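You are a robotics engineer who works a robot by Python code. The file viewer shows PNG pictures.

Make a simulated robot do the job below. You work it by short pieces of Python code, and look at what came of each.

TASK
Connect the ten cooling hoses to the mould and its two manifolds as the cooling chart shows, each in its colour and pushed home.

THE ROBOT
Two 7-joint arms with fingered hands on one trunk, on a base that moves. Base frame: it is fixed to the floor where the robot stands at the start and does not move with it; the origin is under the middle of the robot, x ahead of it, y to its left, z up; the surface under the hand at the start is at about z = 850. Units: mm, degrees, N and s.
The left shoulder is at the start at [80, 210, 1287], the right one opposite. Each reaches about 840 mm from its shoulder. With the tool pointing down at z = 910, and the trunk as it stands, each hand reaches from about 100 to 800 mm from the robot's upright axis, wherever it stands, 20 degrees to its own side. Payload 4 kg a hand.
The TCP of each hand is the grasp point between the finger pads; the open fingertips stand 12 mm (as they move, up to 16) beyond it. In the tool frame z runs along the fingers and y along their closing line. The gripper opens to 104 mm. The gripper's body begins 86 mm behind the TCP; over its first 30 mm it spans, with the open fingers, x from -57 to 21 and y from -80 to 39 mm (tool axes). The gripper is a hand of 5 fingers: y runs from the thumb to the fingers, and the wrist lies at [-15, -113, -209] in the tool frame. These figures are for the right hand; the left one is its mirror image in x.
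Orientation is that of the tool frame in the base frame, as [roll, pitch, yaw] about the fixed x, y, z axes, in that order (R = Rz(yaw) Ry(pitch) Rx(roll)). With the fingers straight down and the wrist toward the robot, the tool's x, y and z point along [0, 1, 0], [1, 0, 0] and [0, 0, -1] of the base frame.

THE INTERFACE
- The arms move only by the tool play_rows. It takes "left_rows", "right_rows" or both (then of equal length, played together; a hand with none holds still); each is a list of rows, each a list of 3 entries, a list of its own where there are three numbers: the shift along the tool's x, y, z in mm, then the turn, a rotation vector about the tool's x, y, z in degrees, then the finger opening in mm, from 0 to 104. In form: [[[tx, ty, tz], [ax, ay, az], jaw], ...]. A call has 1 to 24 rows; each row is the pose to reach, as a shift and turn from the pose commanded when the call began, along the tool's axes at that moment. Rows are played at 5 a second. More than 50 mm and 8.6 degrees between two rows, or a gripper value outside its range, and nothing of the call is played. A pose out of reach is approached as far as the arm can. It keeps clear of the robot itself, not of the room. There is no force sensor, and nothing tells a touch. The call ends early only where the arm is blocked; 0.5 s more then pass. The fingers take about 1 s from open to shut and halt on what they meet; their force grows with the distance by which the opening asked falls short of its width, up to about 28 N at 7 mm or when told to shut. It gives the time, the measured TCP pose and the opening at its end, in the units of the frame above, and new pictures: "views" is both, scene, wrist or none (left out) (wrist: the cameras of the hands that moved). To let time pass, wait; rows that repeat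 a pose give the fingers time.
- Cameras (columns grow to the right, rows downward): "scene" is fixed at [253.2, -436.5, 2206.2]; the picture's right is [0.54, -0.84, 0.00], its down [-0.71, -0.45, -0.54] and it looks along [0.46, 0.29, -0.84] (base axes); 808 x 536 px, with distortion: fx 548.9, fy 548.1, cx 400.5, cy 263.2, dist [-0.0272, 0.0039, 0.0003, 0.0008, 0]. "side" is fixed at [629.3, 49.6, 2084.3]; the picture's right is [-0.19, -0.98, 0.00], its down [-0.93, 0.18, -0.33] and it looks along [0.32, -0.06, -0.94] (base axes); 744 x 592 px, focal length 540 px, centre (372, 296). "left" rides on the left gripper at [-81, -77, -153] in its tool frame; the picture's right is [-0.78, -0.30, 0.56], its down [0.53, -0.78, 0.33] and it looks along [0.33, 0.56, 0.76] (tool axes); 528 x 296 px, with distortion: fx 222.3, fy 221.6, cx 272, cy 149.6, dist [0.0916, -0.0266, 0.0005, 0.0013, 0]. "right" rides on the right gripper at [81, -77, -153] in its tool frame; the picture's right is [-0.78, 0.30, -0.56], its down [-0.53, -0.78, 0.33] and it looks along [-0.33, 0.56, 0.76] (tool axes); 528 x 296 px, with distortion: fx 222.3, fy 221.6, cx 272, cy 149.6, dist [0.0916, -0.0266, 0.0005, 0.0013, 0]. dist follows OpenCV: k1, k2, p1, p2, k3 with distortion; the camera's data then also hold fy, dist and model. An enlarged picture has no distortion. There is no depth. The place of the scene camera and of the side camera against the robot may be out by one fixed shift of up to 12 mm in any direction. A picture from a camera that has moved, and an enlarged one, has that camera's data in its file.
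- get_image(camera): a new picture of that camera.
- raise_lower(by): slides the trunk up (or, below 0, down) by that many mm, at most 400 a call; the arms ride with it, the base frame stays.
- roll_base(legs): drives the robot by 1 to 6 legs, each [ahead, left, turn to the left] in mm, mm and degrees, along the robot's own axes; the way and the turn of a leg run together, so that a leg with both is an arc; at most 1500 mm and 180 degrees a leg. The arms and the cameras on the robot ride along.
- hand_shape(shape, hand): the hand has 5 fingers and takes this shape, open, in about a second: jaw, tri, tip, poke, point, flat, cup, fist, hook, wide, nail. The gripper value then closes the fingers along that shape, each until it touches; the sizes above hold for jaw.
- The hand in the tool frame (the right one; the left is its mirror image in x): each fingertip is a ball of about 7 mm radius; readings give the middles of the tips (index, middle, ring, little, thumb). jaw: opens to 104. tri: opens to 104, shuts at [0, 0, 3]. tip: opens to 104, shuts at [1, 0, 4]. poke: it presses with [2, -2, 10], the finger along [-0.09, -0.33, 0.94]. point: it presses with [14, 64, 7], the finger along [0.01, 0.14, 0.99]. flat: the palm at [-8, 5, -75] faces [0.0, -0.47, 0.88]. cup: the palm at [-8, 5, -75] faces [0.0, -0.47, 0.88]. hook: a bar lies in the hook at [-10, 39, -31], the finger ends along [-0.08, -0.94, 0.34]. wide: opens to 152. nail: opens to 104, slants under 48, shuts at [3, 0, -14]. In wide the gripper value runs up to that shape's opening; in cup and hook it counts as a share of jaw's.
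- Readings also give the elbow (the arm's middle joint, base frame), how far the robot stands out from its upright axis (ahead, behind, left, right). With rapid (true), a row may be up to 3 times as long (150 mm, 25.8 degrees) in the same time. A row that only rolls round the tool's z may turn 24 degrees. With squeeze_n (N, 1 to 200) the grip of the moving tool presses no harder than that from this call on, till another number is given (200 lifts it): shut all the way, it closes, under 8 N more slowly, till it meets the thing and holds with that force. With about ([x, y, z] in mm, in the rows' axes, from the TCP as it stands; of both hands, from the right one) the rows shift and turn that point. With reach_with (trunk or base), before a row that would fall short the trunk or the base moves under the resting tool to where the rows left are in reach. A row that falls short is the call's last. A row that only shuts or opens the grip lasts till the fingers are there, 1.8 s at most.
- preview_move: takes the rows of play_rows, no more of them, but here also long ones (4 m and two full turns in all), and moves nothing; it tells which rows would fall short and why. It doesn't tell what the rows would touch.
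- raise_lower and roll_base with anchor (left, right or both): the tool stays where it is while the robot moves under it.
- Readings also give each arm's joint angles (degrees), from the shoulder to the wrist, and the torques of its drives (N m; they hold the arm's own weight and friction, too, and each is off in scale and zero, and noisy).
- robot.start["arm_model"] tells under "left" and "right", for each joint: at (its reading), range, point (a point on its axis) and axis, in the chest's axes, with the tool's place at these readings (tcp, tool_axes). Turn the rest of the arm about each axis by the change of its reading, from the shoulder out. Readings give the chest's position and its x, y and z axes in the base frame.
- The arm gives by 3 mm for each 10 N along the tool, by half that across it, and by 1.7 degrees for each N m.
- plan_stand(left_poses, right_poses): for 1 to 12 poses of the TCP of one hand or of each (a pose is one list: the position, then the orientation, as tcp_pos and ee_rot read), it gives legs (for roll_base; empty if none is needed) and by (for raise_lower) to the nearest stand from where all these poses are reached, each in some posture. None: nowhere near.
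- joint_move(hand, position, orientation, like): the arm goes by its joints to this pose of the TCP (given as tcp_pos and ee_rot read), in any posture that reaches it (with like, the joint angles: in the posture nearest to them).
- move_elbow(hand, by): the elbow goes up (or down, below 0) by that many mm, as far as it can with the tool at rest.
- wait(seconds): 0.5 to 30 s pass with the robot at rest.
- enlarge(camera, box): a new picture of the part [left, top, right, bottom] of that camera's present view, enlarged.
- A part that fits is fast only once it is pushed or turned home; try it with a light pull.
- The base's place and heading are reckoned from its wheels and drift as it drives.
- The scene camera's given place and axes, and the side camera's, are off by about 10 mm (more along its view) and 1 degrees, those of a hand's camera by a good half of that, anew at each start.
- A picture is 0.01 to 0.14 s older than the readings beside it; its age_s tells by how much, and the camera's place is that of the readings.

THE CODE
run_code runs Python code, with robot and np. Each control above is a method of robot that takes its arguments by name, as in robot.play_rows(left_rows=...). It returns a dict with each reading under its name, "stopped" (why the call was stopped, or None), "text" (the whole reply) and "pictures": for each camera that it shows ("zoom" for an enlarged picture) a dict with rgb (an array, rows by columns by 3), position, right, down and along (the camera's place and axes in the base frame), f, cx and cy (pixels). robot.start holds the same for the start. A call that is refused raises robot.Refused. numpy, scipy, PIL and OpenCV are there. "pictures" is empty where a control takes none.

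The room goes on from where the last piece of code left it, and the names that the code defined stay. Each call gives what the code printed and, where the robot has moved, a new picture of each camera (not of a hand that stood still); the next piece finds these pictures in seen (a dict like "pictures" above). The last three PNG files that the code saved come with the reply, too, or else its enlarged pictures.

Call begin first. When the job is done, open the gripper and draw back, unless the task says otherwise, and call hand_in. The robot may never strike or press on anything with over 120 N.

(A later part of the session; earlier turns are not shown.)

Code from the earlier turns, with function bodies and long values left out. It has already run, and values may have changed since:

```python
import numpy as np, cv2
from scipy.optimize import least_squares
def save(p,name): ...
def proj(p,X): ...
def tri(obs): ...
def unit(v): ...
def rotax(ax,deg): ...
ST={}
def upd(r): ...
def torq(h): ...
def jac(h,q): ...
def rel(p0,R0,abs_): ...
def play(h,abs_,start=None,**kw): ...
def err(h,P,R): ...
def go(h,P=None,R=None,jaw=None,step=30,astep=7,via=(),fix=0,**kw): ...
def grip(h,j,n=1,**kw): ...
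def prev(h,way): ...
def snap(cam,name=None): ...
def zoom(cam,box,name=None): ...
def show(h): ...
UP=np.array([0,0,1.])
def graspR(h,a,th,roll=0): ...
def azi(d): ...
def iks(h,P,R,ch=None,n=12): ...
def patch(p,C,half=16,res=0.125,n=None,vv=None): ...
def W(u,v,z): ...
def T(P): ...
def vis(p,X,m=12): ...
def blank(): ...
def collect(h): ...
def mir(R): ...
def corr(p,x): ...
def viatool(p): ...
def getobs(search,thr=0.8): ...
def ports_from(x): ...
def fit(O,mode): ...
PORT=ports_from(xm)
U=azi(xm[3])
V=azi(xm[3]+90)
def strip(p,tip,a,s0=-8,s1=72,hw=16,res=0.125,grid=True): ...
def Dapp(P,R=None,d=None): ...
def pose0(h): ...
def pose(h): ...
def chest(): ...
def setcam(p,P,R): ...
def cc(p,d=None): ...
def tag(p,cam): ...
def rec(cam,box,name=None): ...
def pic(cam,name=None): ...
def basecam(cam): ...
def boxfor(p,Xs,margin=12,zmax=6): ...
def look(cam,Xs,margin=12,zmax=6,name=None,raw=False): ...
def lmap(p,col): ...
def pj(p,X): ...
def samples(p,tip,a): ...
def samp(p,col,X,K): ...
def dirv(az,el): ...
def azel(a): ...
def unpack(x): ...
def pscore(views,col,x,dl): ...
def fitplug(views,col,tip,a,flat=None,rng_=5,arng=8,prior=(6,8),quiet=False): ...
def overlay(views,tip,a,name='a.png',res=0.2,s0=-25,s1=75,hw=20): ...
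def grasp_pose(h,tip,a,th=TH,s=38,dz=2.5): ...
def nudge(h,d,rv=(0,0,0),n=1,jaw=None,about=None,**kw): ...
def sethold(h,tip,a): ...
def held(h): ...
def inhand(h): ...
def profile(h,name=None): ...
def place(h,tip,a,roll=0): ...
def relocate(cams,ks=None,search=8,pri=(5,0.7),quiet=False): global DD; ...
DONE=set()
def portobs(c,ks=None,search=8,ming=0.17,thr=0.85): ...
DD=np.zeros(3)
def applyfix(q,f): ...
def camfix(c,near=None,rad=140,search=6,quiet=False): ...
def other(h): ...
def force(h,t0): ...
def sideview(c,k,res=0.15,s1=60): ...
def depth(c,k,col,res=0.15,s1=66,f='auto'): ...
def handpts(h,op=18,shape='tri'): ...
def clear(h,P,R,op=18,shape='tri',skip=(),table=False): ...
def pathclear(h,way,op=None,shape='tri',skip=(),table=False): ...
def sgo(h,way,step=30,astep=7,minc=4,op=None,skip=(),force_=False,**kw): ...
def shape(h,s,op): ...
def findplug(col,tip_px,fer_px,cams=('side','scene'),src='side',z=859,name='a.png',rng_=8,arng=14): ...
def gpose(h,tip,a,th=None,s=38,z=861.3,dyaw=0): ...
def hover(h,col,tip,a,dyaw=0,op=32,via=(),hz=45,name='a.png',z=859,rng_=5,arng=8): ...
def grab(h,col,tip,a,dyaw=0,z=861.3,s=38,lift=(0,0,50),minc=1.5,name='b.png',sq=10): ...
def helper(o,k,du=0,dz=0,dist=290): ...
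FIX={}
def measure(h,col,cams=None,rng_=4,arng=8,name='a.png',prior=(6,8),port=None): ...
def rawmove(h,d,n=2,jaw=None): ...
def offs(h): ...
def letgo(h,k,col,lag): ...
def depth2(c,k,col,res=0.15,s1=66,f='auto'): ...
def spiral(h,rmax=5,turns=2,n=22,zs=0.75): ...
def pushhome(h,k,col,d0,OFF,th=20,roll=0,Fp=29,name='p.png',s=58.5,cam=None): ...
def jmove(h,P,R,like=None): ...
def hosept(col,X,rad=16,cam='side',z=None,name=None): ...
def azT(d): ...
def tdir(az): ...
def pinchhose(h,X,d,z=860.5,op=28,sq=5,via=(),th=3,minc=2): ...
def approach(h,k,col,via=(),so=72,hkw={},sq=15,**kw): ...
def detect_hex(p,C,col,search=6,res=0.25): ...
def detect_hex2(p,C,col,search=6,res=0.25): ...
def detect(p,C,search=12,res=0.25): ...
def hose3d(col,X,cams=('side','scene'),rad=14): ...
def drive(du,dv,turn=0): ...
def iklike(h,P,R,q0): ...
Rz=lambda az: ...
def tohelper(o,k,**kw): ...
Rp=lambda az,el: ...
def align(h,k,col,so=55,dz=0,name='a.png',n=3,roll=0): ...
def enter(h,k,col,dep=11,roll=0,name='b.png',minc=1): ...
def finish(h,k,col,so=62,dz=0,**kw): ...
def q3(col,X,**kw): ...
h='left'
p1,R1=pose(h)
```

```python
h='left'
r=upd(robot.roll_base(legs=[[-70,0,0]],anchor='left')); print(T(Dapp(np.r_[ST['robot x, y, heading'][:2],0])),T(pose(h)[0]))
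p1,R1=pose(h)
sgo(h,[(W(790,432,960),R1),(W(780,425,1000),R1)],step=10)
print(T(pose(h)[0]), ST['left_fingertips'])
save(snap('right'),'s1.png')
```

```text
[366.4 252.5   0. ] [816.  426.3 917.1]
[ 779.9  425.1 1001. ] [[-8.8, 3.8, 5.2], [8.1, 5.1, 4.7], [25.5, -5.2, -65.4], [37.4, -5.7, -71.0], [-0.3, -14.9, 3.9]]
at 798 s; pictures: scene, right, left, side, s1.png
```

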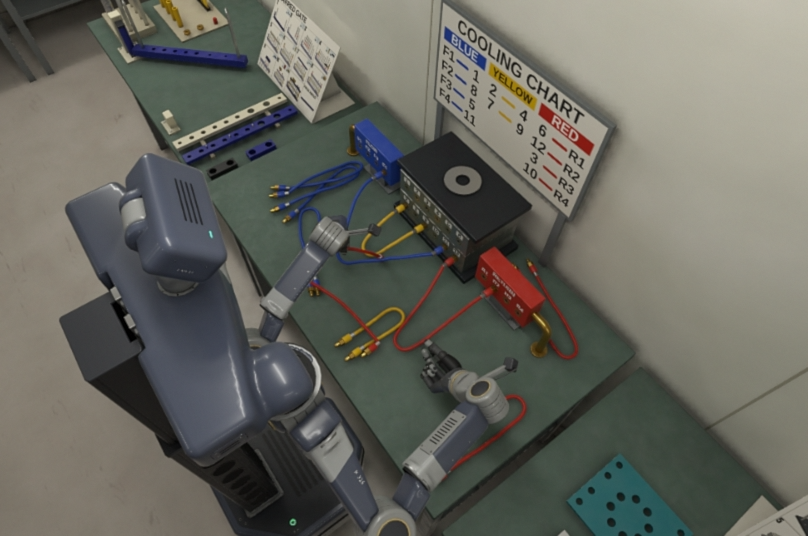

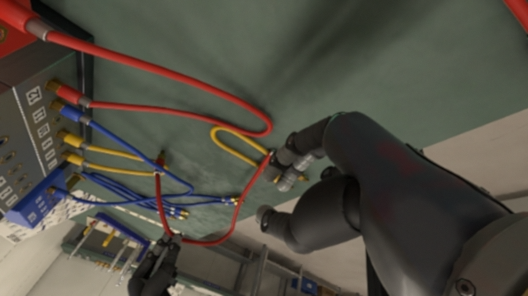

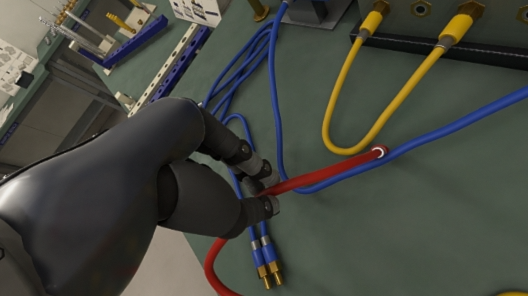

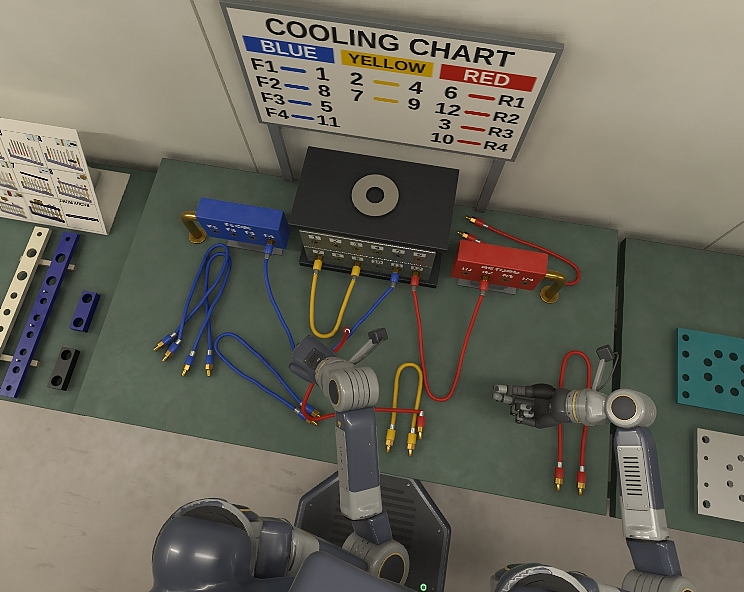

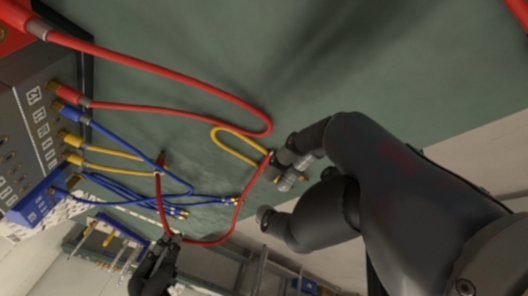

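```python
p1,R1=pose(h)
R2_=rotax(UP,-10)@R1
sgo(h,[(W(785,425,1055),R1),(W(820,375,1055),R2_)],step=10)
upd(robot.wait(seconds=0.7))
print(T(pose(h)[0]), ST['left_fingertips'])
```

```text
[ 819.   375.  1055.5] [[-8.8, 3.8, 5.2], [8.1, 5.1, 4.7], [25.5, -5.2, -65.4], [37.4, -5.7, -71.0], [-0.3, -14.9, 3.9]]
at 802 s; pictures: scene, left, side
```

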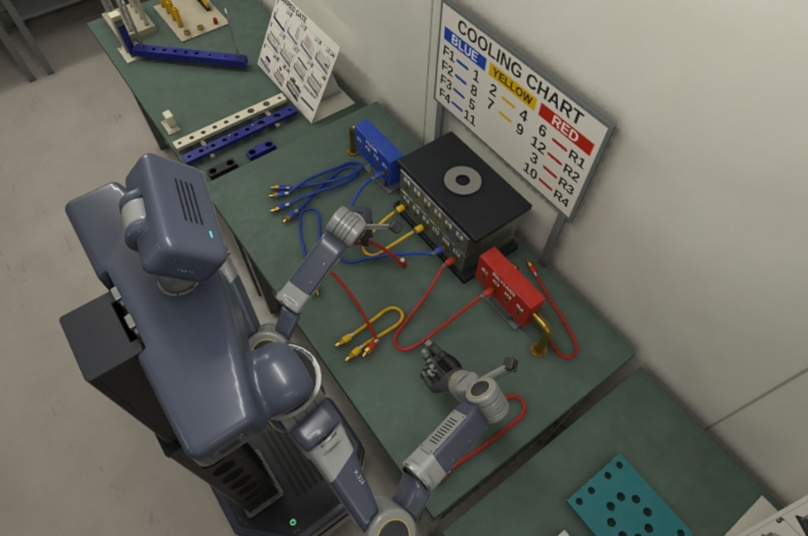

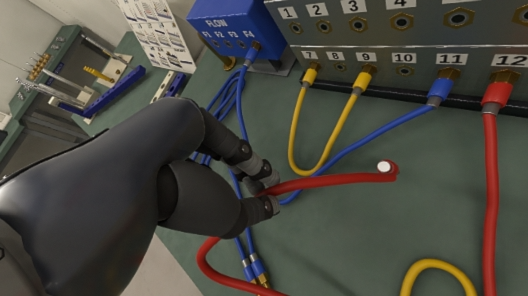

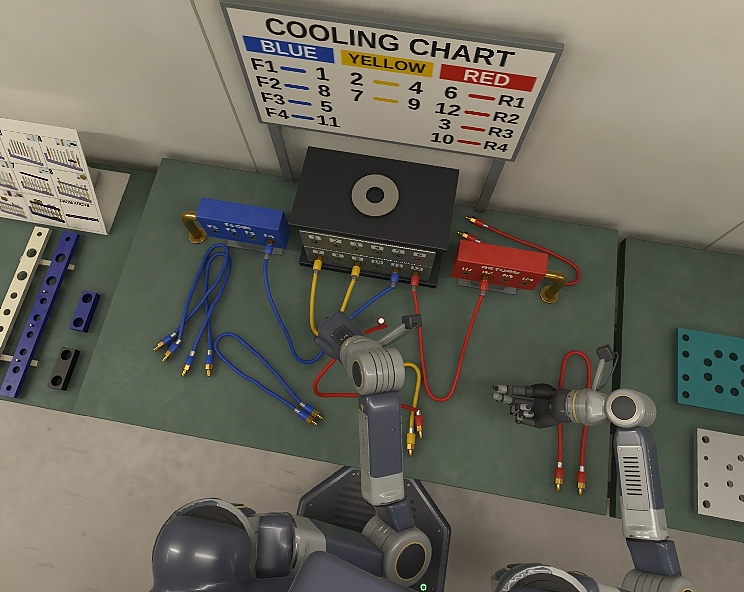

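```python
X,e=tri([(basecam('side'),(381,321)),(basecam('scene'),(403,260)),(basecam('left'),(384,166))]); print(T(X),e)
p1,R1=pose(h); t=T(X); dz=t[2]-61.5-850
sh=W(925-t[0],312-t[1],0); print(dz,T(sh))
sgo(h,[(p1+sh-UP*(dz-6),R1)],step=10); upd(robot.wait(seconds=0.5))
p2,_=pose(h); d=tdir(-30)
sgo(h,[(p2-UP*8,R1),(p2-UP*20-d*25,R1),(p2-UP*60-d*55,R1)],step=8)
print(T(pose(h)[0]))
```

```text
[896.7 319.4 958.5] [0.5514539789243819, 2.6334538838883983, 3.1546542137359266]
47.00751150640292 [28.3 -7.4  0. ]
[799.3 395.  953.4]
at 811 s; pictures: scene, left, side
```

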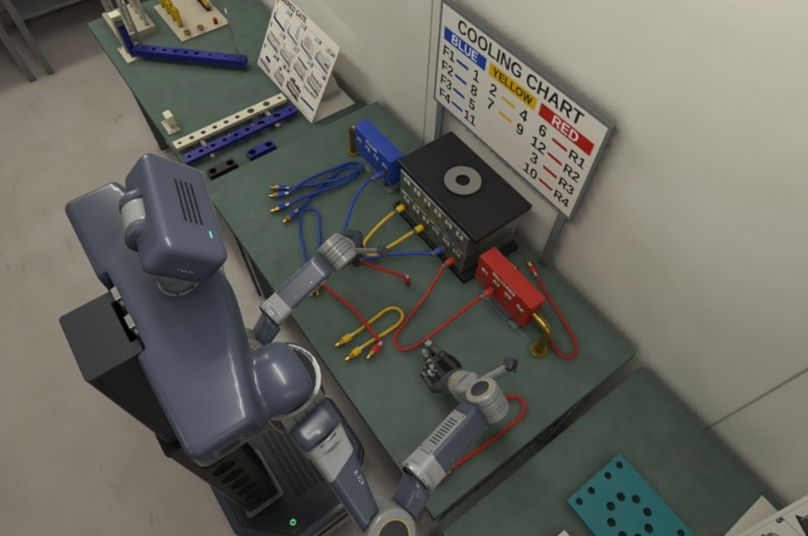

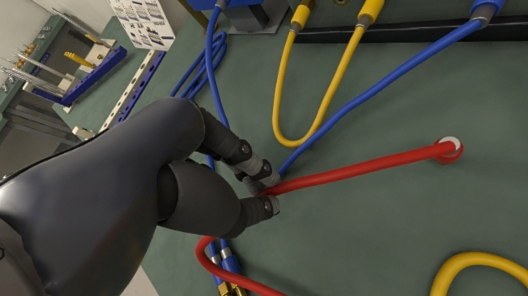

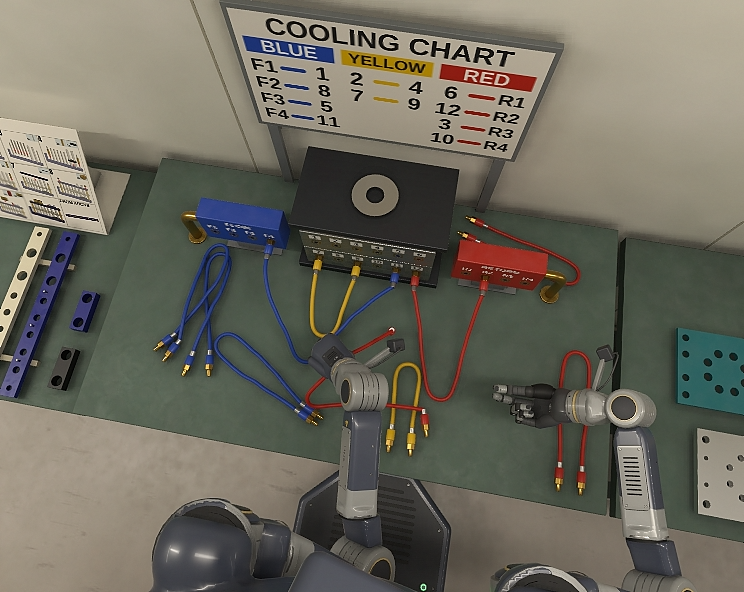

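```python
p2,R1=pose(h); d=tdir(-35)
sgo(h,[(p2-UP*8-d*30,R1),(p2-UP*45-d*65,R1),(p2-UP*70-d*72,R1)],step=8)
print(T(pose(h)[0]))
```

```text
[740.4 435.  883.5]
at 816 s; pictures: scene, left, side
```

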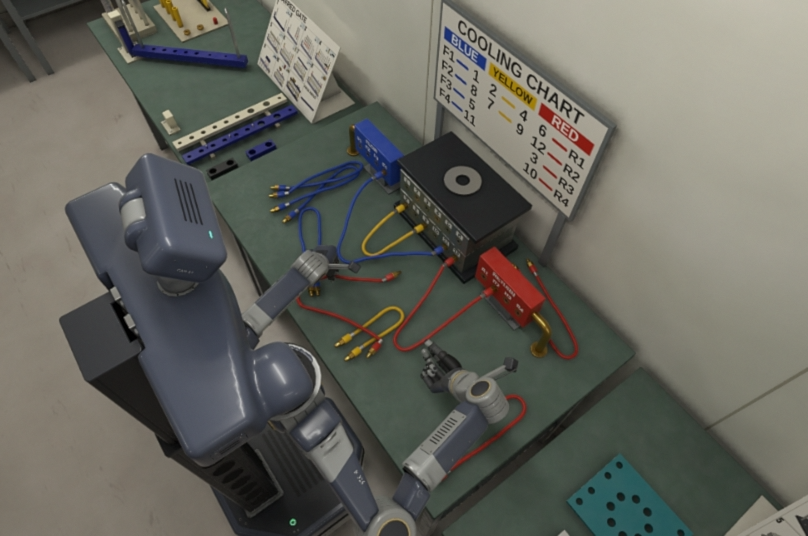

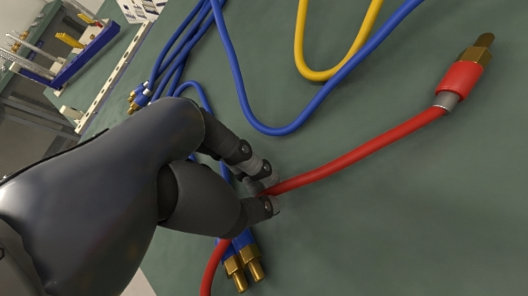

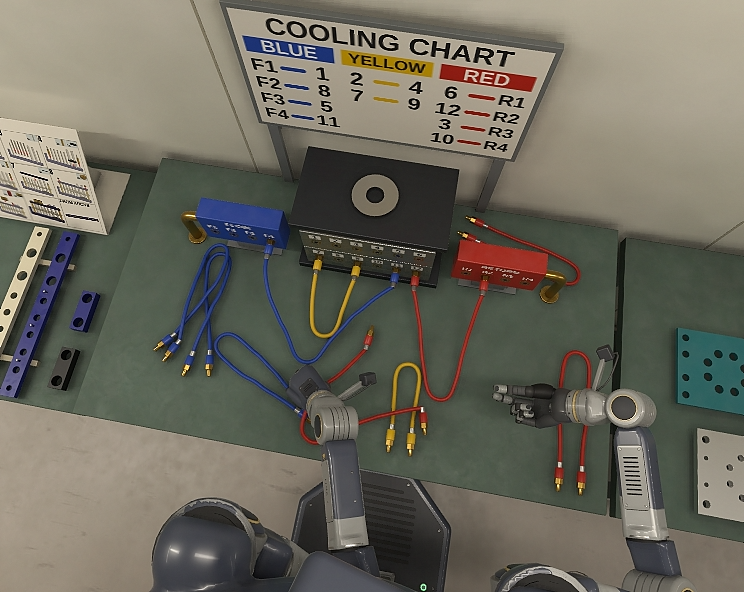

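```python
p2,R1=pose(h)
sgo(h,[(p2+W(6,-10,-12),R1)],step=8); grip(h,26,2)
nudge(h,W(10,0,70),n=5)
upd(robot.wait(seconds=1.0))
q=rec('side',[300,290,440,401],'s1.png')
```

```text
at 821 s; pictures: scene, left, side, s1.png
```

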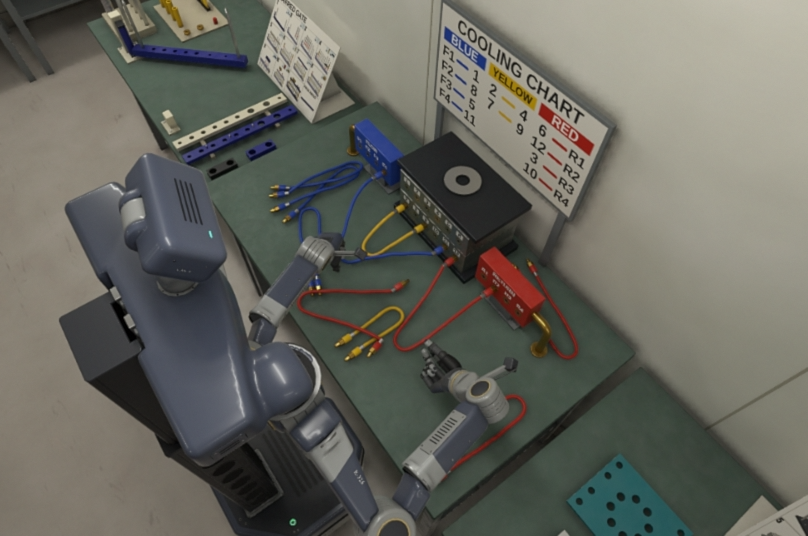

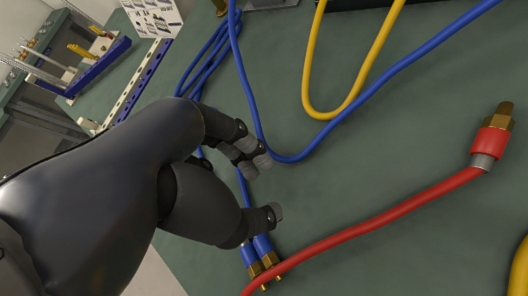

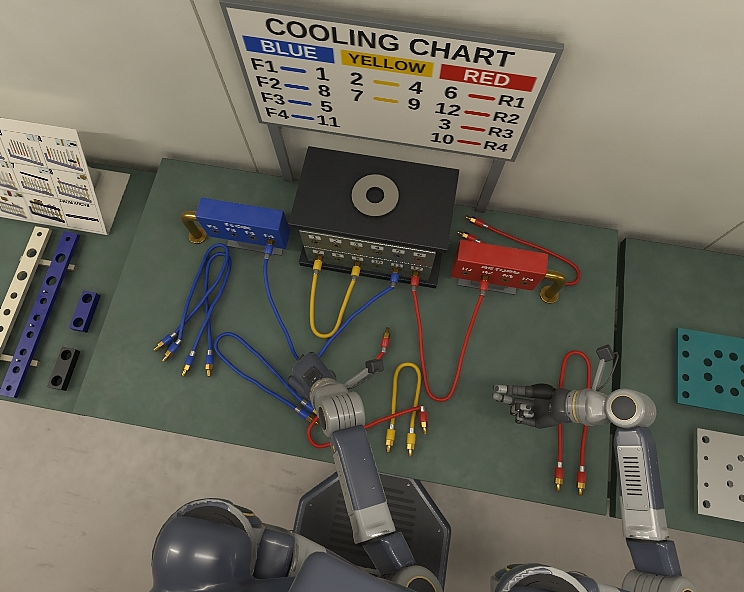

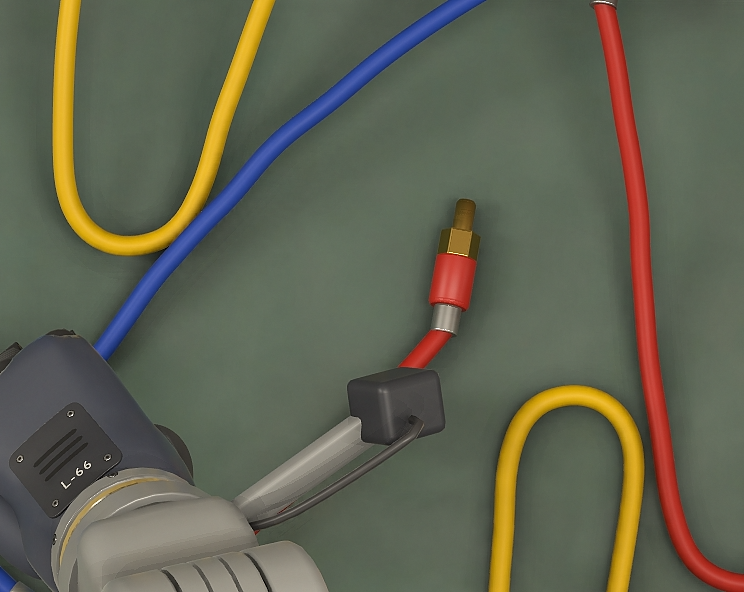

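```python
h='left'
tipR,aR=findplug('red',(387,327),(384,350))
R=graspR(h,U,20)
sgo(h,[(W(800,400,1000),None),(W(880,400,960),R)])
f=camfix(h,None)
def ortho(q,u,v0,v1,z0,z1,res=0.25):
    vs=np.arange(v1,v0,-res); zs=np.arange(z1,z0,-res); gv,gz=np.meshgrid(vs,zs)
    X=W(u,0,0)[None]+gv.reshape(-1,1)*V+gz.reshape(-1,1)*UP
    uv=pj(q,X).reshape(len(zs),len(vs),2).astype(np.float32)
    return cv2.remap(q['rgb'],uv[...,0],uv[...,1],cv2.INTER_CUBIC)
q=applyfix(look(h,[PORT[1]+UP*35,PORT[6]+UP*35,PORT[7],PORT[12]],margin=12),f)
save(q,'s1.png'); save(ortho(q,1041,235,520,890,1040,0.3),'s2.png')
```

```text
plug tip [912.2 304.8 858.9] az 0.2 el -0.1 sd [0.1 0.1 0.1 0.2 0.3] [('side', 51, 0.16), ('scene', 51, 0.24)]
  fix left [ 3.  -5.1  0.7] [-0.12, -0.07, -0.07] [(10, 0.93)] res 0.03
at 823 s; pictures: scene, left, side, a.png, s1.png, s2.png
```

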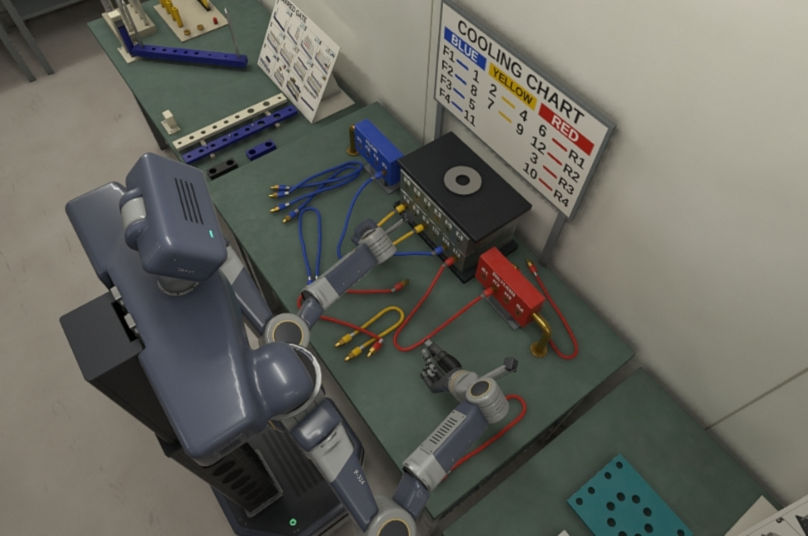

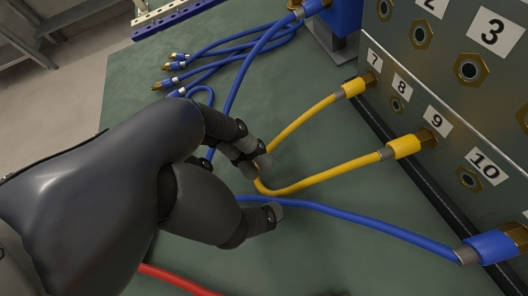

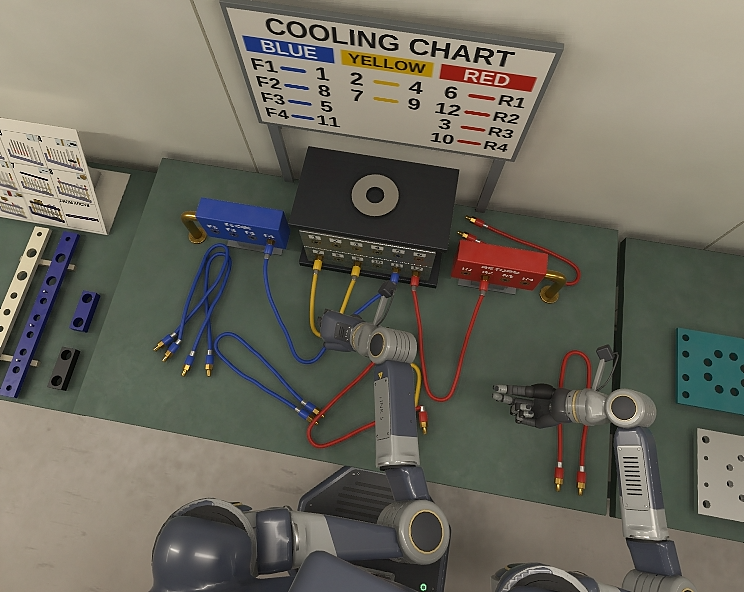

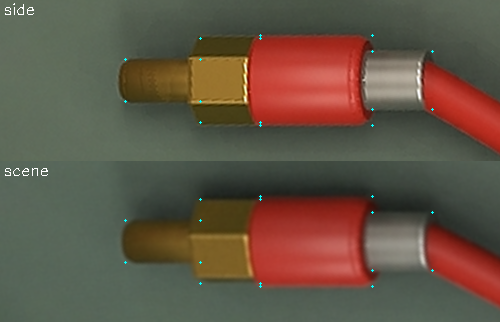

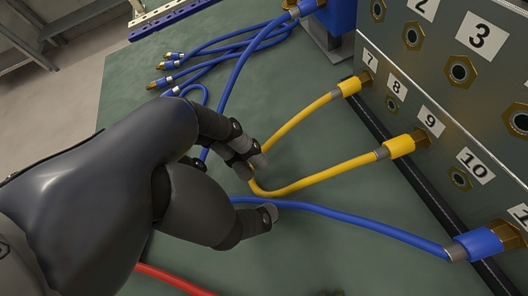

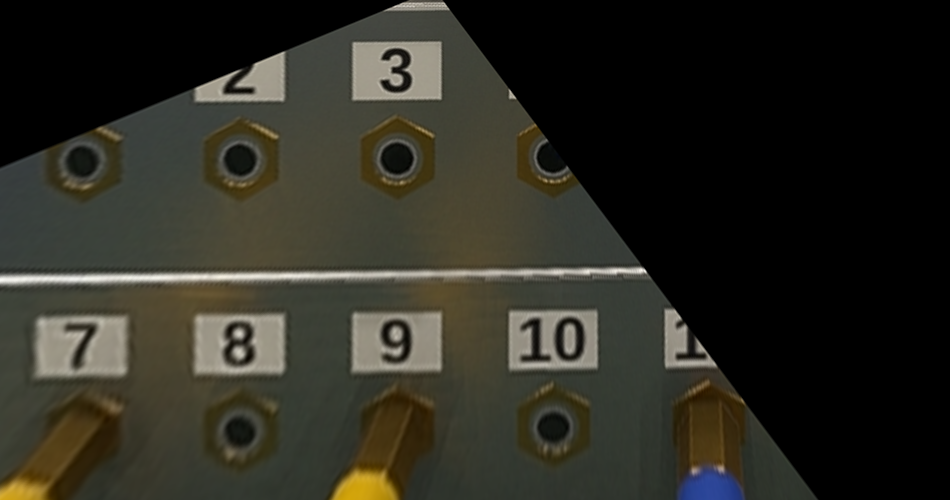

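```python
LAB={k:PORT[k]+UP*26+U*1.3 for k in range(1,13)}
def detect_lab(p,C,search=12,res=0.25,hw=13.3,hh=8.85):
    half=search+18
    if np.dot(np.array(C)-p['position'],p['along'])<30: return None
    im=patch(p,C,half,res).astype(np.float32); g=im.min(2)
    s=np.arange(-17,17+1e-6,res); gx,gy=np.meshgrid(s,s); dd=np.maximum(abs(gx)-hw,abs(gy)-hh)
    t=cv2.GaussianBlur((dd<0).astype(np.float32),(0,0),0.5/res); mk=((dd>-2.0)&(dd<2.6)).astype(np.float32)
    m=np.nan_to_num(cv2.matchTemplate(g,t,cv2.TM_CCOEFF_NORMED,mask=mk),nan=-1,posinf=-1,neginf=-1); m[m>1.001]=-1
    iy,ix=np.unravel_index(m.argmax(),m.shape)
    if not(0<iy<m.shape[0]-1 and 0<ix<m.shape[1]-1): return None
    sub=lambda a,b,c:0.5*(a-c)/(a-2*b+c)
    x=(ix+sub(*m[iy,ix-1:ix+2]))*res+17-half; y=(iy+sub(*m[iy-1:iy+2,ix]))*res+17-half
    X=np.array(C)-x*V-y*UP; H,Wd=p['rgb'].shape[:2]
    cs=pj(p,np.array([X+a*V*(hw+1.5)+b*UP*(hh+1.5) for a in(1,-1) for b in(1,-1)]))
    if cs.min()<1 or cs[:,0].max()>Wd-2 or cs[:,1].max()>H-2: return None
    return proj(p,X),float(m.max()),X
def faceobs(c,search=12,f=None):
    b=applyfix(basecam(c),f); obs=[]
    for g in [[1,2],[3,4],[5,6],[7,8],[9,10],[11,12]]:
        kk=[k for k in g if (vis(b,PORT[k],5) or vis(b,LAB[k],5)) and unit(PORT[k]-b['position'])@U>0.12]
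        if not kk: continue
        p=look(c,[PORT[k]-UP*10 for k in kk]+[LAB[k]+UP*10+V*s for k in kk for s in(-14,14)],margin=14,raw=True); q=applyfix(cc(p),f)
        for k in kk:
            d=None if k in DONE else detect(q,PORT[k],search=search)
            if d and d[1]>0.72: obs.append((cc(p),'p',k,d[0],d[1],T(d[2]-PORT[k])))
            d=detect_lab(q,LAB[k],search=search)
            if d and d[1]>0.72: obs.append((cc(p),'l',k,d[0],d[1],T(d[2]-LAB[k])))
    return obs
OB=[faceobs('left')]
for o_ in OB[0]: print(o_[1:3],round(o_[4],2),o_[5])
blank()
```

```text
('p', 1) 0.92 [-0.  11.7 -5.5]
('p', 2) 0.92 [-0.   9.7 -5.1]
('p', 3) 0.9 [-0.   7.9 -4.6]
('l', 3) 0.94 [-0.   8.8 -4.9]
('p', 8) 0.9 [-0.   9.9 -8. ]
('l', 8) 0.95 [ 0.  11.3 -9.1]
('l', 9) 0.95 [-0.   9.  -8.4]
('p', 10) 0.9 [-0.   6.5 -6.6]
('l', 10) 0.95 [ 0.   6.9 -7.8]
at 823 s; pictures: z.png
```

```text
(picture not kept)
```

```python
h='left'
for P_,th in((W(840,340,1020),28),(W(850,450,1020),25),(W(930,360,990),9)):
    sgo(h,[(P_,graspR(h,U,th))]); OB.append(faceobs('left',search=14)); print([(o_[1],o_[2]) for o_ in OB[-1]])
OB.append(faceobs('right',search=14)); print([(o_[1],o_[2]) for o_ in OB[-1]])
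def fitall(OB):
    n=len(OB)
    def res(x):
        out=[]
        for i,ob in enumerate(OB):
            f=x[3+6*i:9+6*i]
            for q,t,k,uv,sc,_ in ob:
                X=PORT[k] if t=='p' else PORT[k]+W(*x[:3])
                out+=list((proj(applyfix(q,f),X)-uv)*np.dot(X-q['position'],q['along'])/q['f']/0.25)
            out+=list(f[:3]/10)+list(f[3:]/0.3)
        return np.array(out)
    s=least_squares(res,np.r_[1.3,0,26,np.zeros(6*n)],loss='soft_l1')
    print('label off',s.x[:3].round(2).tolist(),'max res',np.abs(s.fun).max()*.25,'rms',s.fun.std()*.25)
    for i in range(n): print(len(OB[i]),T(s.x[3+6*i:6+6*i]),s.x[6+6*i:9+6*i].round(2).tolist())
    return s.x
xx=fitall(OB); blank()
```

```text
[('p', 1), ('l', 1), ('p', 2), ('l', 2), ('p', 3), ('l', 3), ('p', 4), ('l', 4), ('p', 5), ('l', 7), ('p', 8), ('l', 8), ('l', 9), ('p', 10), ('l', 10), ('l', 11), ('l', 12)]
[('p', 1), ('l', 1), ('p', 2), ('l', 2), ('p', 3), ('l', 7), ('p', 8), ('l', 8), ('l', 9), ('p', 10)]
[('p', 4), ('l', 4), ('p', 5), ('l', 5)]
[('p', 10), ('l', 12)]
label off [-0.12, 0.01, 26.05] max res 0.4808328523483737 rms 0.09431712288592167
9 [ 2.8 -4.5  0.4] [-0.02, -0.13, -0.46]
17 [ 0.6 -4.4  0.2] [0.0, -0.19, -0.54]
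10 [ 3.  -3.3 -0.4] [0.02, -0.08, -0.58]
4 [ 3.1 -5.2 -0.6] [0.14, -0.06, -0.33]
2 [ 5.   0.6 -4.3] [0.03, -0.04, -0.12]
at 827 s; pictures: scene, left, side, z.png
```

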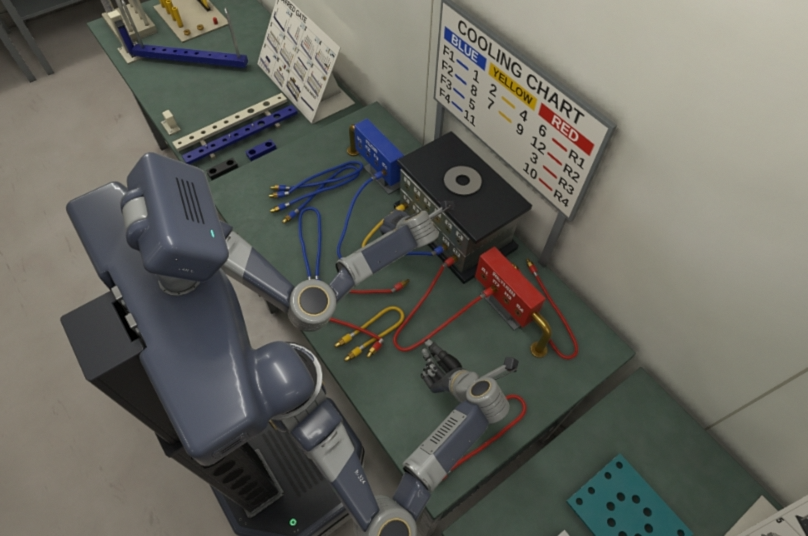

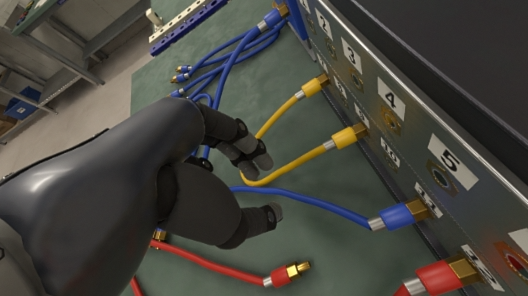

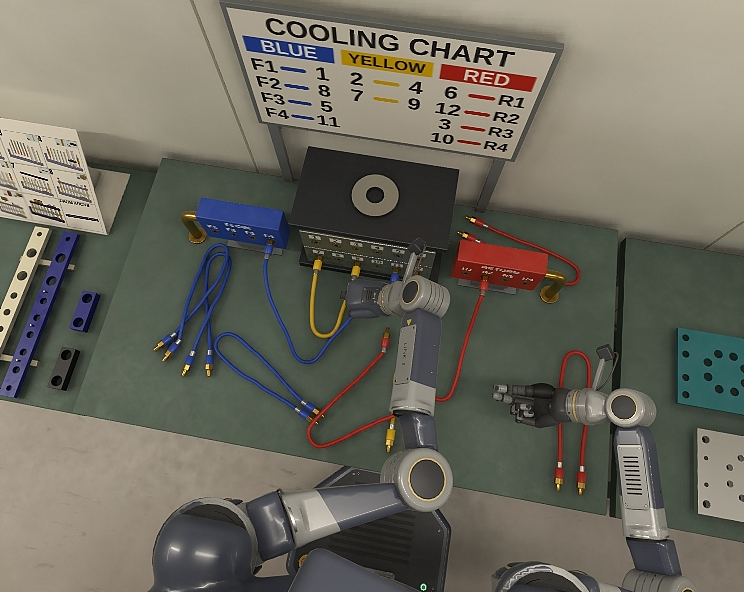

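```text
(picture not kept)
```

```python
src='''
LAB={k:PORT[k]+UP*26.05-U*0.1 for k in range(1,13)}
TPL={}   # manifold text templates: k -> (X, patch)
def detect_tpl(p,k,search=8,res=0.25):
    C,t=TPL[k]; hy,hx=(np.array(t.shape)-1)/2*res; half=search+max(hx,hy)
    if np.dot(C-p['position'],p['along'])<30: return None
    g=patch(p,C,half,res).astype(np.float32)[...,1]
    m=np.nan_to_num(cv2.matchTemplate(g,t,cv2.TM_CCOEFF_NORMED),nan=-1); n=g.shape[0]
    oy=int(round((half-hy-search)/res)); ox=int(round((half-hx-search)/res)); w=int(2*search/res)+1
    m=m[oy:oy+w,ox:ox+w]
    iy,ix=np.unravel_index(m.argmax(),m.shape)
    if not(0<iy<m.shape[0]-1 and 0<ix<m.shape[1]-1): return None
    sub=lambda a,b,c:0.5*(a-c)/(a-2*b+c)
    x=(ox+ix+sub(*m[iy,ix-1:ix+2]))*res+hx-half; y=(oy+iy+sub(*m[iy-1:iy+2,ix]))*res+hy-half
    X=C-x*V-y*UP; H,Wd=p['rgb'].shape[:2]
    cs=pj(p,np.array([X+a*V*hx+b*UP*hy for a in(1,-1) for b in(1,-1)]))
    if cs.min()<1 or cs[:,0].max()>Wd-2 or cs[:,1].max()>H-2: return None
    return proj(p,X),float(m.max()),X
FG=[[1,2],[3,4],[5,6],[7,8],[9,10],[11,12],['F1','F2'],['F3','F4'],['R1','R2'],['R3','R4']]
def featobs(c,ks=None,search=10,ming=0.12):
    b=basecam(c); obs=[]
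    for g in FG:
        kk=[k for k in g if (ks is None or k in ks) and (vis(b,PORT[k],5) or vis(b,PORT[k]+UP*26,5)) and unit(PORT[k]-b['position'])@U>ming]
        kk=[k for k in kk if k in LAB or k in TPL or k not in DONE]
        if not kk: continue
        p=look(c,[PORT[k]-UP*10+V*s for k in kk for s in(-12,12)]+[PORT[k]+UP*36+V*s for k in kk for s in(-14,14)],margin=12,raw=True); q=cc(p)
        for k in kk:
            d=None if k in DONE else detect(q,PORT[k],search=search)
            if d and d[1]>0.75: obs.append((p,'p%s'%k,PORT[k],d[0],d[1]))
            if k in LAB:
                d=detect_lab(q,LAB[k],search=search)
                if d and d[1]>0.8: obs.append((p,'l%s'%k,LAB[k],d[0],d[1]))
            if k in TPL:
                d=detect_tpl(q,k,search=search)
                if d and d[1]>0.75: obs.append((p,'l%s'%k,TPL[k][0],d[0],d[1]))
    return obs
NF={}
def camfix(c,near=None,rad=140,search=8,quiet=False):
    ks=None if near is None else [k for k in PORT if np.linalg.norm(PORT[k]-near)<rad]
    ob=[(cc(p),n,X,uv,sc) for p,n,X,uv,sc in featobs(c,ks,search=search)]; NF[c]=len(ob)
    if not ob:
        if not quiet: print('  fix',c,'no features')
        return None
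    for it in range(3):
        def res(f): return np.r_[np.concatenate([(proj(applyfix(q,f),X)-uv)*np.dot(X-q['position'],q['along'])/q['f'] for q,n,X,uv,sc in ob])/0.25,f[:3]/2.0,f[3:]/0.25]
        s=least_squares(res,np.zeros(6),loss='soft_l1'); e=np.abs(s.fun[:-6]).reshape(-1,2).max(1)*0.25
        if e.max()<1.0 or len(ob)<3: break
        ob.pop(int(e.argmax()))
    NF[c]=len(ob)
    if not quiet: print('  fix',c,T(s.x[:3]),s.x[3:].round(2).tolist(),' '.join(o[1] for o in ob),'res %.2f'%e.max())
    return s.x
def reloc(cams=('left','right'),search=14,pri=(6,0.6),obs=None):
    global DD
    obs=obs or [o for c in cams for o in featobs(c,None,search,0.17)]
    if len(obs)<3: print('reloc: too few',[o[1] for o in obs]); return
    d0=DD.copy()
    def res(d): return np.r_[np.concatenate([(proj(cc(p,d),X)-uv)*np.dot(X-p['position'],p['along'])/p['f']/(0.6+np.linalg.norm(X-p['position'])/300) for p,n,X,uv,sc in obs]),(d-d0)/[pri[0],pri[0],pri[1]]]
    s=least_squares(res,d0,loss='soft_l1'); DD=s.x
    print('DD',T(np.r_[DD[:2],0])[:2],round(DD[2],2),'n',len(obs),'res med %.2f max %.2f'%(np.median(np.abs(s.fun[:-3])),np.abs(s.fun[:-3]).max()))
'''
open('lib7.py','w').write(src); exec(src)
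import linecache
ob=featobs('left',None,14)
sgo('left',[(W(840,340,1020),graspR('left',U,28))]); ob+=featobs('left',None,14)
sgo('left',[(W(880,330,970),graspR('left',U,9))]); ob+=featobs('left',None,14)
reloc(obs=ob); f=camfix('left',None); f=camfix('right',None); blank()
```

```text
DD [ 3.5 -5.6] -0.41 n 30 res med 0.11 max 0.78
  fix left [-0.7  0.   0.4] [0.05, -0.14, -0.17] p4 p5 p8 l8 l9 p10 l10 l11 res 0.12
  fix right [-0.9  0.7  0.7] [-0.08, 0.1, -0.07] p1 l1 p2 l2 p3 p4 l7 l8 l9 p10 l10 l11 l12 pF1 pF2 res 0.58
at 830 s; pictures: scene, left, side, z.png
```

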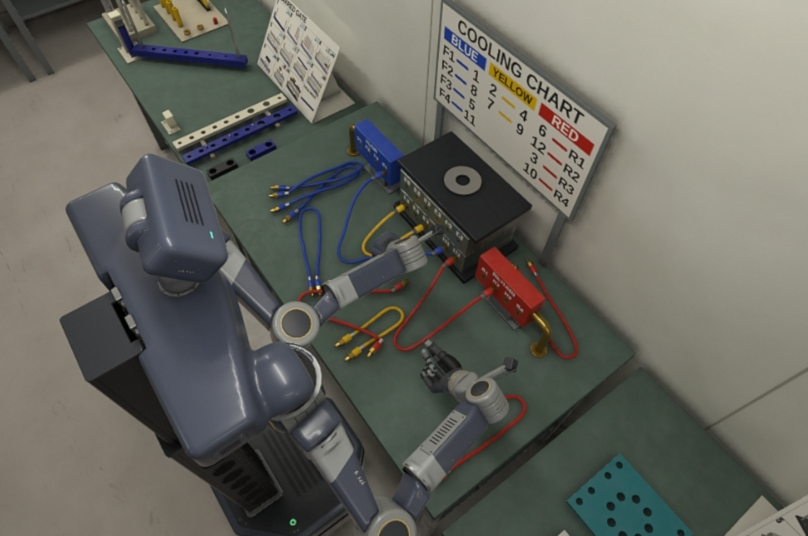

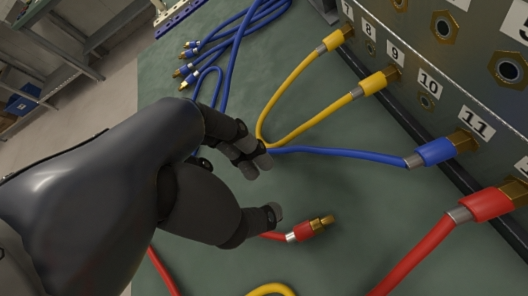

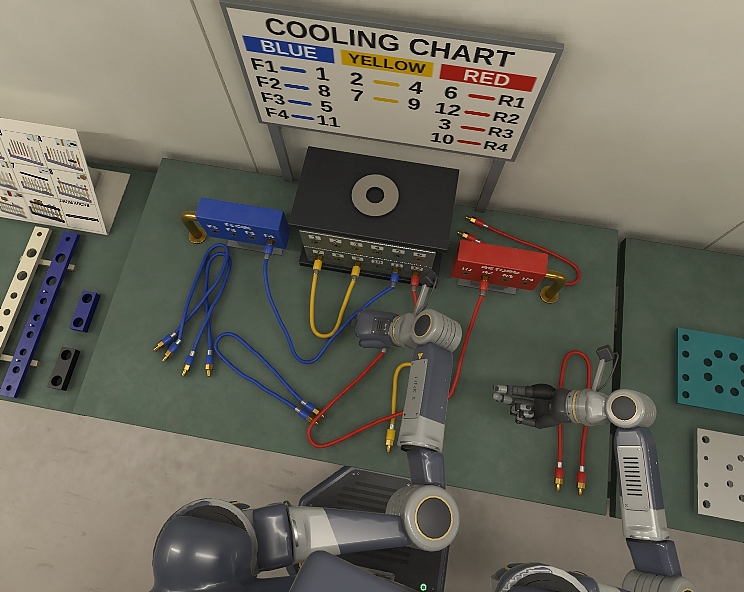

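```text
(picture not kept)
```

```python
h='left';k=10
sgo(h,[(W(800,320,980),graspR(h,U,9))])
drive(76,0); reloc()
tipR,aR=hover(h,'red',tipR,aR,op=30)
print(grab(h,'red',tipR,aR,z=860.6,lift=(0,0,60)))
measure(h,'red',cams=('left','right'))
```

```text
base [442.1 258.4   0. ] -20.7
DD [ 2.7 -6.6] -0.8 n 21 res med 0.46 max 0.72
plug tip [912.2 305.1 859. ] az 0.1 el 0.0 sd [0.1 0.1 0.1 0.3 0.3] [('left', 54, 0.15)]
  at [875.4 305.7 862.6] err [-1.8 -0.7 -2. ]
  width 14.2 14.1 [[-8.3, 14.5, 4.1], [9.4, 15.9, 2.5], [0.4, -14.0, 3.2]]
True
plug tip [911.3 304.7 918.1] az -1.0 el 0.1 sd [0.1 0.2 0.3 0.5 0.8] [('left', 45, 0.11), ('right', 30, 0.14)]
   sleeve mid in tool [2.5 0.5 3.3] tilt 9.0 yaw -1.1 w 14.1
at 841 s; pictures: scene, right, left, side, b.png, a.png
```

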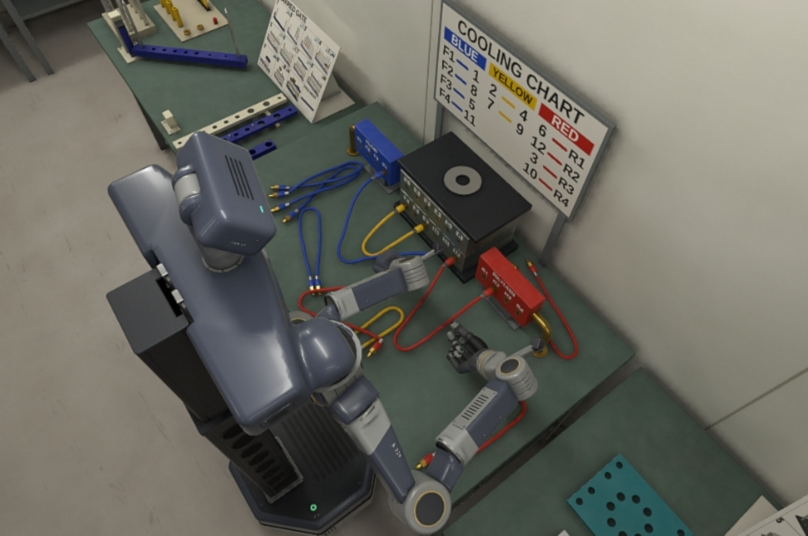

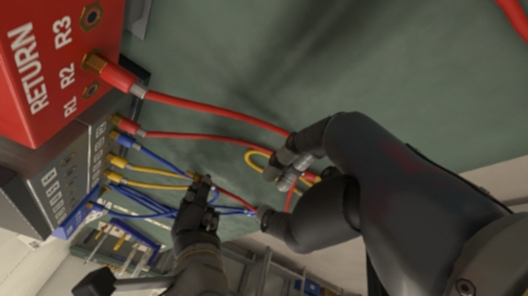

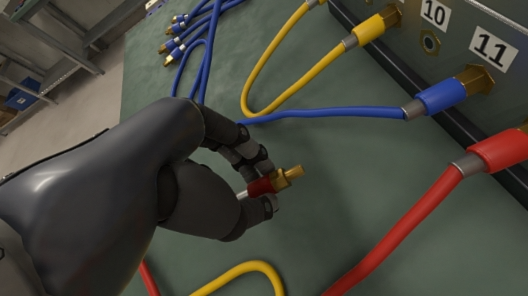

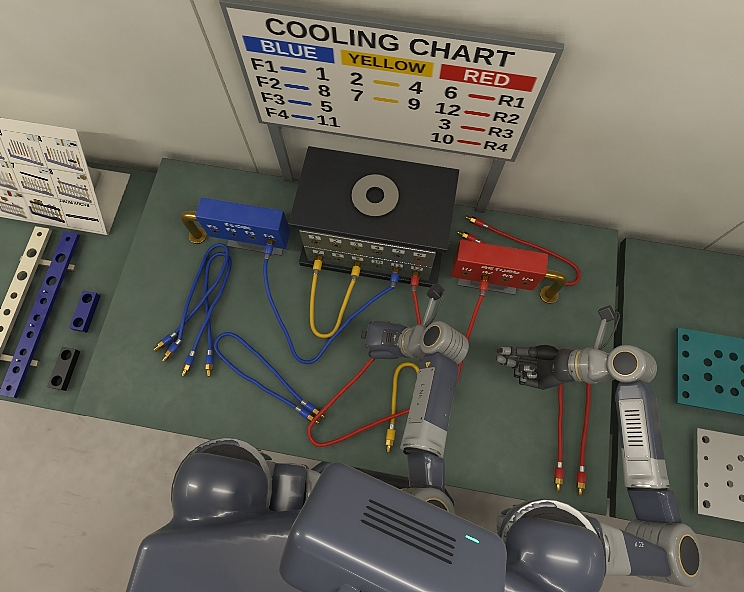

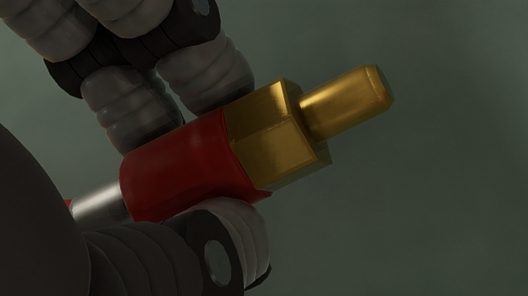

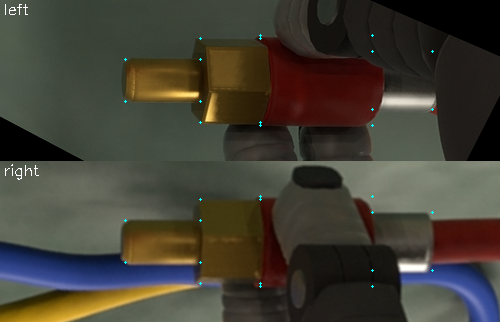

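```python
src='''
def enter(h,k,col,dep=11,roll=0,name='b.png',minc=1):
    o=other(h); t,a=held(h); dz0=(t-PORT[k])[2]
    P,R=place(h,PORT[k]-U*4,U,roll); c=clear(h,P+U*15,R); print('  clear',c)
    if c[0]<minc: raise RuntimeError('clearance')
    OF=offs(h); print('  offs',T(OF))
    way=[(P,R)] if abs(dz0)<5 else [(P-U*6+UP*dz0,R),(P-U*2+UP*6,R),(P,R)]
    sgo(h,way,step=10,astep=3,minc=minc)
    e,_=err(h,P,R)
    if abs(e@V)>0.6: nudge(h,V*(e@V))
    t0_,a0=PORT[k]-U*4,U; f=camfix(o,PORT[k],rad=150,quiet=True); f=FIX.get(o) if f is None else f
    q=applyfix(look(o,[t0_+U*20,t0_-U*62],margin=10),f)
    t1,a1=fitplug([q],col,t0_,a0,rng_=1.5,arng=3,prior=(1.5,2)); nn=unit(np.cross(U,t0_-q['position'])); e_=(t1-PORT[k])@nn
    ims=[strip(q,PORT[k],U,-10,66,13,0.15)]
    dz=-e_/nn[2]; gap=(PORT[k]-t1)@U; print('  gap %.1f dz %.1f'%(gap,dz),'err',T(e),'nf',NF[o])
    if abs(dz)>3: save(ims[0],name); raise RuntimeError('height off')
    if abs(dz)>0.5: nudge(h,UP*dz)
    t0=torq(h); p0=pose(h)[0]; tot=0; log=[]; bad=False
    for i,dd in enumerate((gap+3,3,3,2,2,2)):
        rawmove(h,U*dd); tot+=dd; F=force(h,t0); adv=(pose(h)[0]-p0)@U; log.append((round(float(tot),1),round(float(adv),1),round(F[0]),round(F[1]),round(F[2])))
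        if i==1:
            q=applyfix(look(o,[t0_+U*20,t0_-U*62],margin=10),f); ims.append(strip(q,PORT[k],U,-10,66,13,0.15))
            if F[0]>=9.5: bad=True; break
        if F[0]>13 or adv>gap+dep+2.5: break
    if bad:
        rawmove(h,-U*(tot+2),n=3); print('  BLOCKED',log); save(np.vstack(ims),name); return 0,0
    d,im=depth(o,k,col); d2,_=depth2(o,k,col); ims.append(im); print('  enter',log,'depth %.1f %.1f'%(d,d2)); save(np.vstack(ims),name)
    return d,tot-adv
'''
open('lib8.py','w').write(src); exec(src)
h='left';k=10;o='right'; FIX.clear()
grip(h,0,2,squeeze_n=15)
sgo(h,[place(h,W(925,320,955),U),place(h,PORT[k]-U*80+UP*35,U)],step=15,astep=6)
tohelper(o,k,dz=30,dist=290)
measure(h,'red',port=k,arng=10)
print(align(h,k,'red',so=70,dz=30))
```

```text
fix left [-0.5 -0.2  0.2] [0.03, -0.1, 0.08] p3 l4 p5 l7 p8 l8 l9 l10 l11 res 0.07
  fix right [ 0.6  0.8 -0.7] [0.02, -0.01, 0.11] p2 l2 l3 p4 l4 p5 l5 p6 l6 l7 p8 l8 l9 p10 l10 l11 l12 res 0.22
plug tip [960.  355.2 947.4] az 0.8 el -1.5 sd [0.1 0.2 0.3 0.5 0.8] [('left', 45, 0.15), ('right', 28, 0.07)]
   sleeve mid in tool [1.9 1.  3.7] tilt 10.4 yaw -0.4 w 11.7
   tip-port [-79.5   1.8  33. ]
  fix left [-0.1 -0.1  0.5] [0.08, -0.14, 0.11] l4 p5 l5 l7 l8 l9 l10 l11 res 0.08
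  fix right [1.1 0.4 0.1] [-0.02, 0.05, 0.18] p2 l2 l3 p4 l4 p5 l5 p6 l6 l7 p8 l8 l9 p10 l10 l11 l12 res 0.22
plug tip [970.4 353.4 944. ] az -0.5 el 0.8 sd [0.1 0.2 0.3 0.5 0.8] [('left', 46, 0.17), ('right', 28, 0.09)]
   sleeve mid in tool [1.6 0.7 4.6] tilt 9.5 yaw -0.8 w 11.7
   tip-port [-69.1   0.   29.6]
True
at 844 s; pictures: scene, right, left, side, a.png
```

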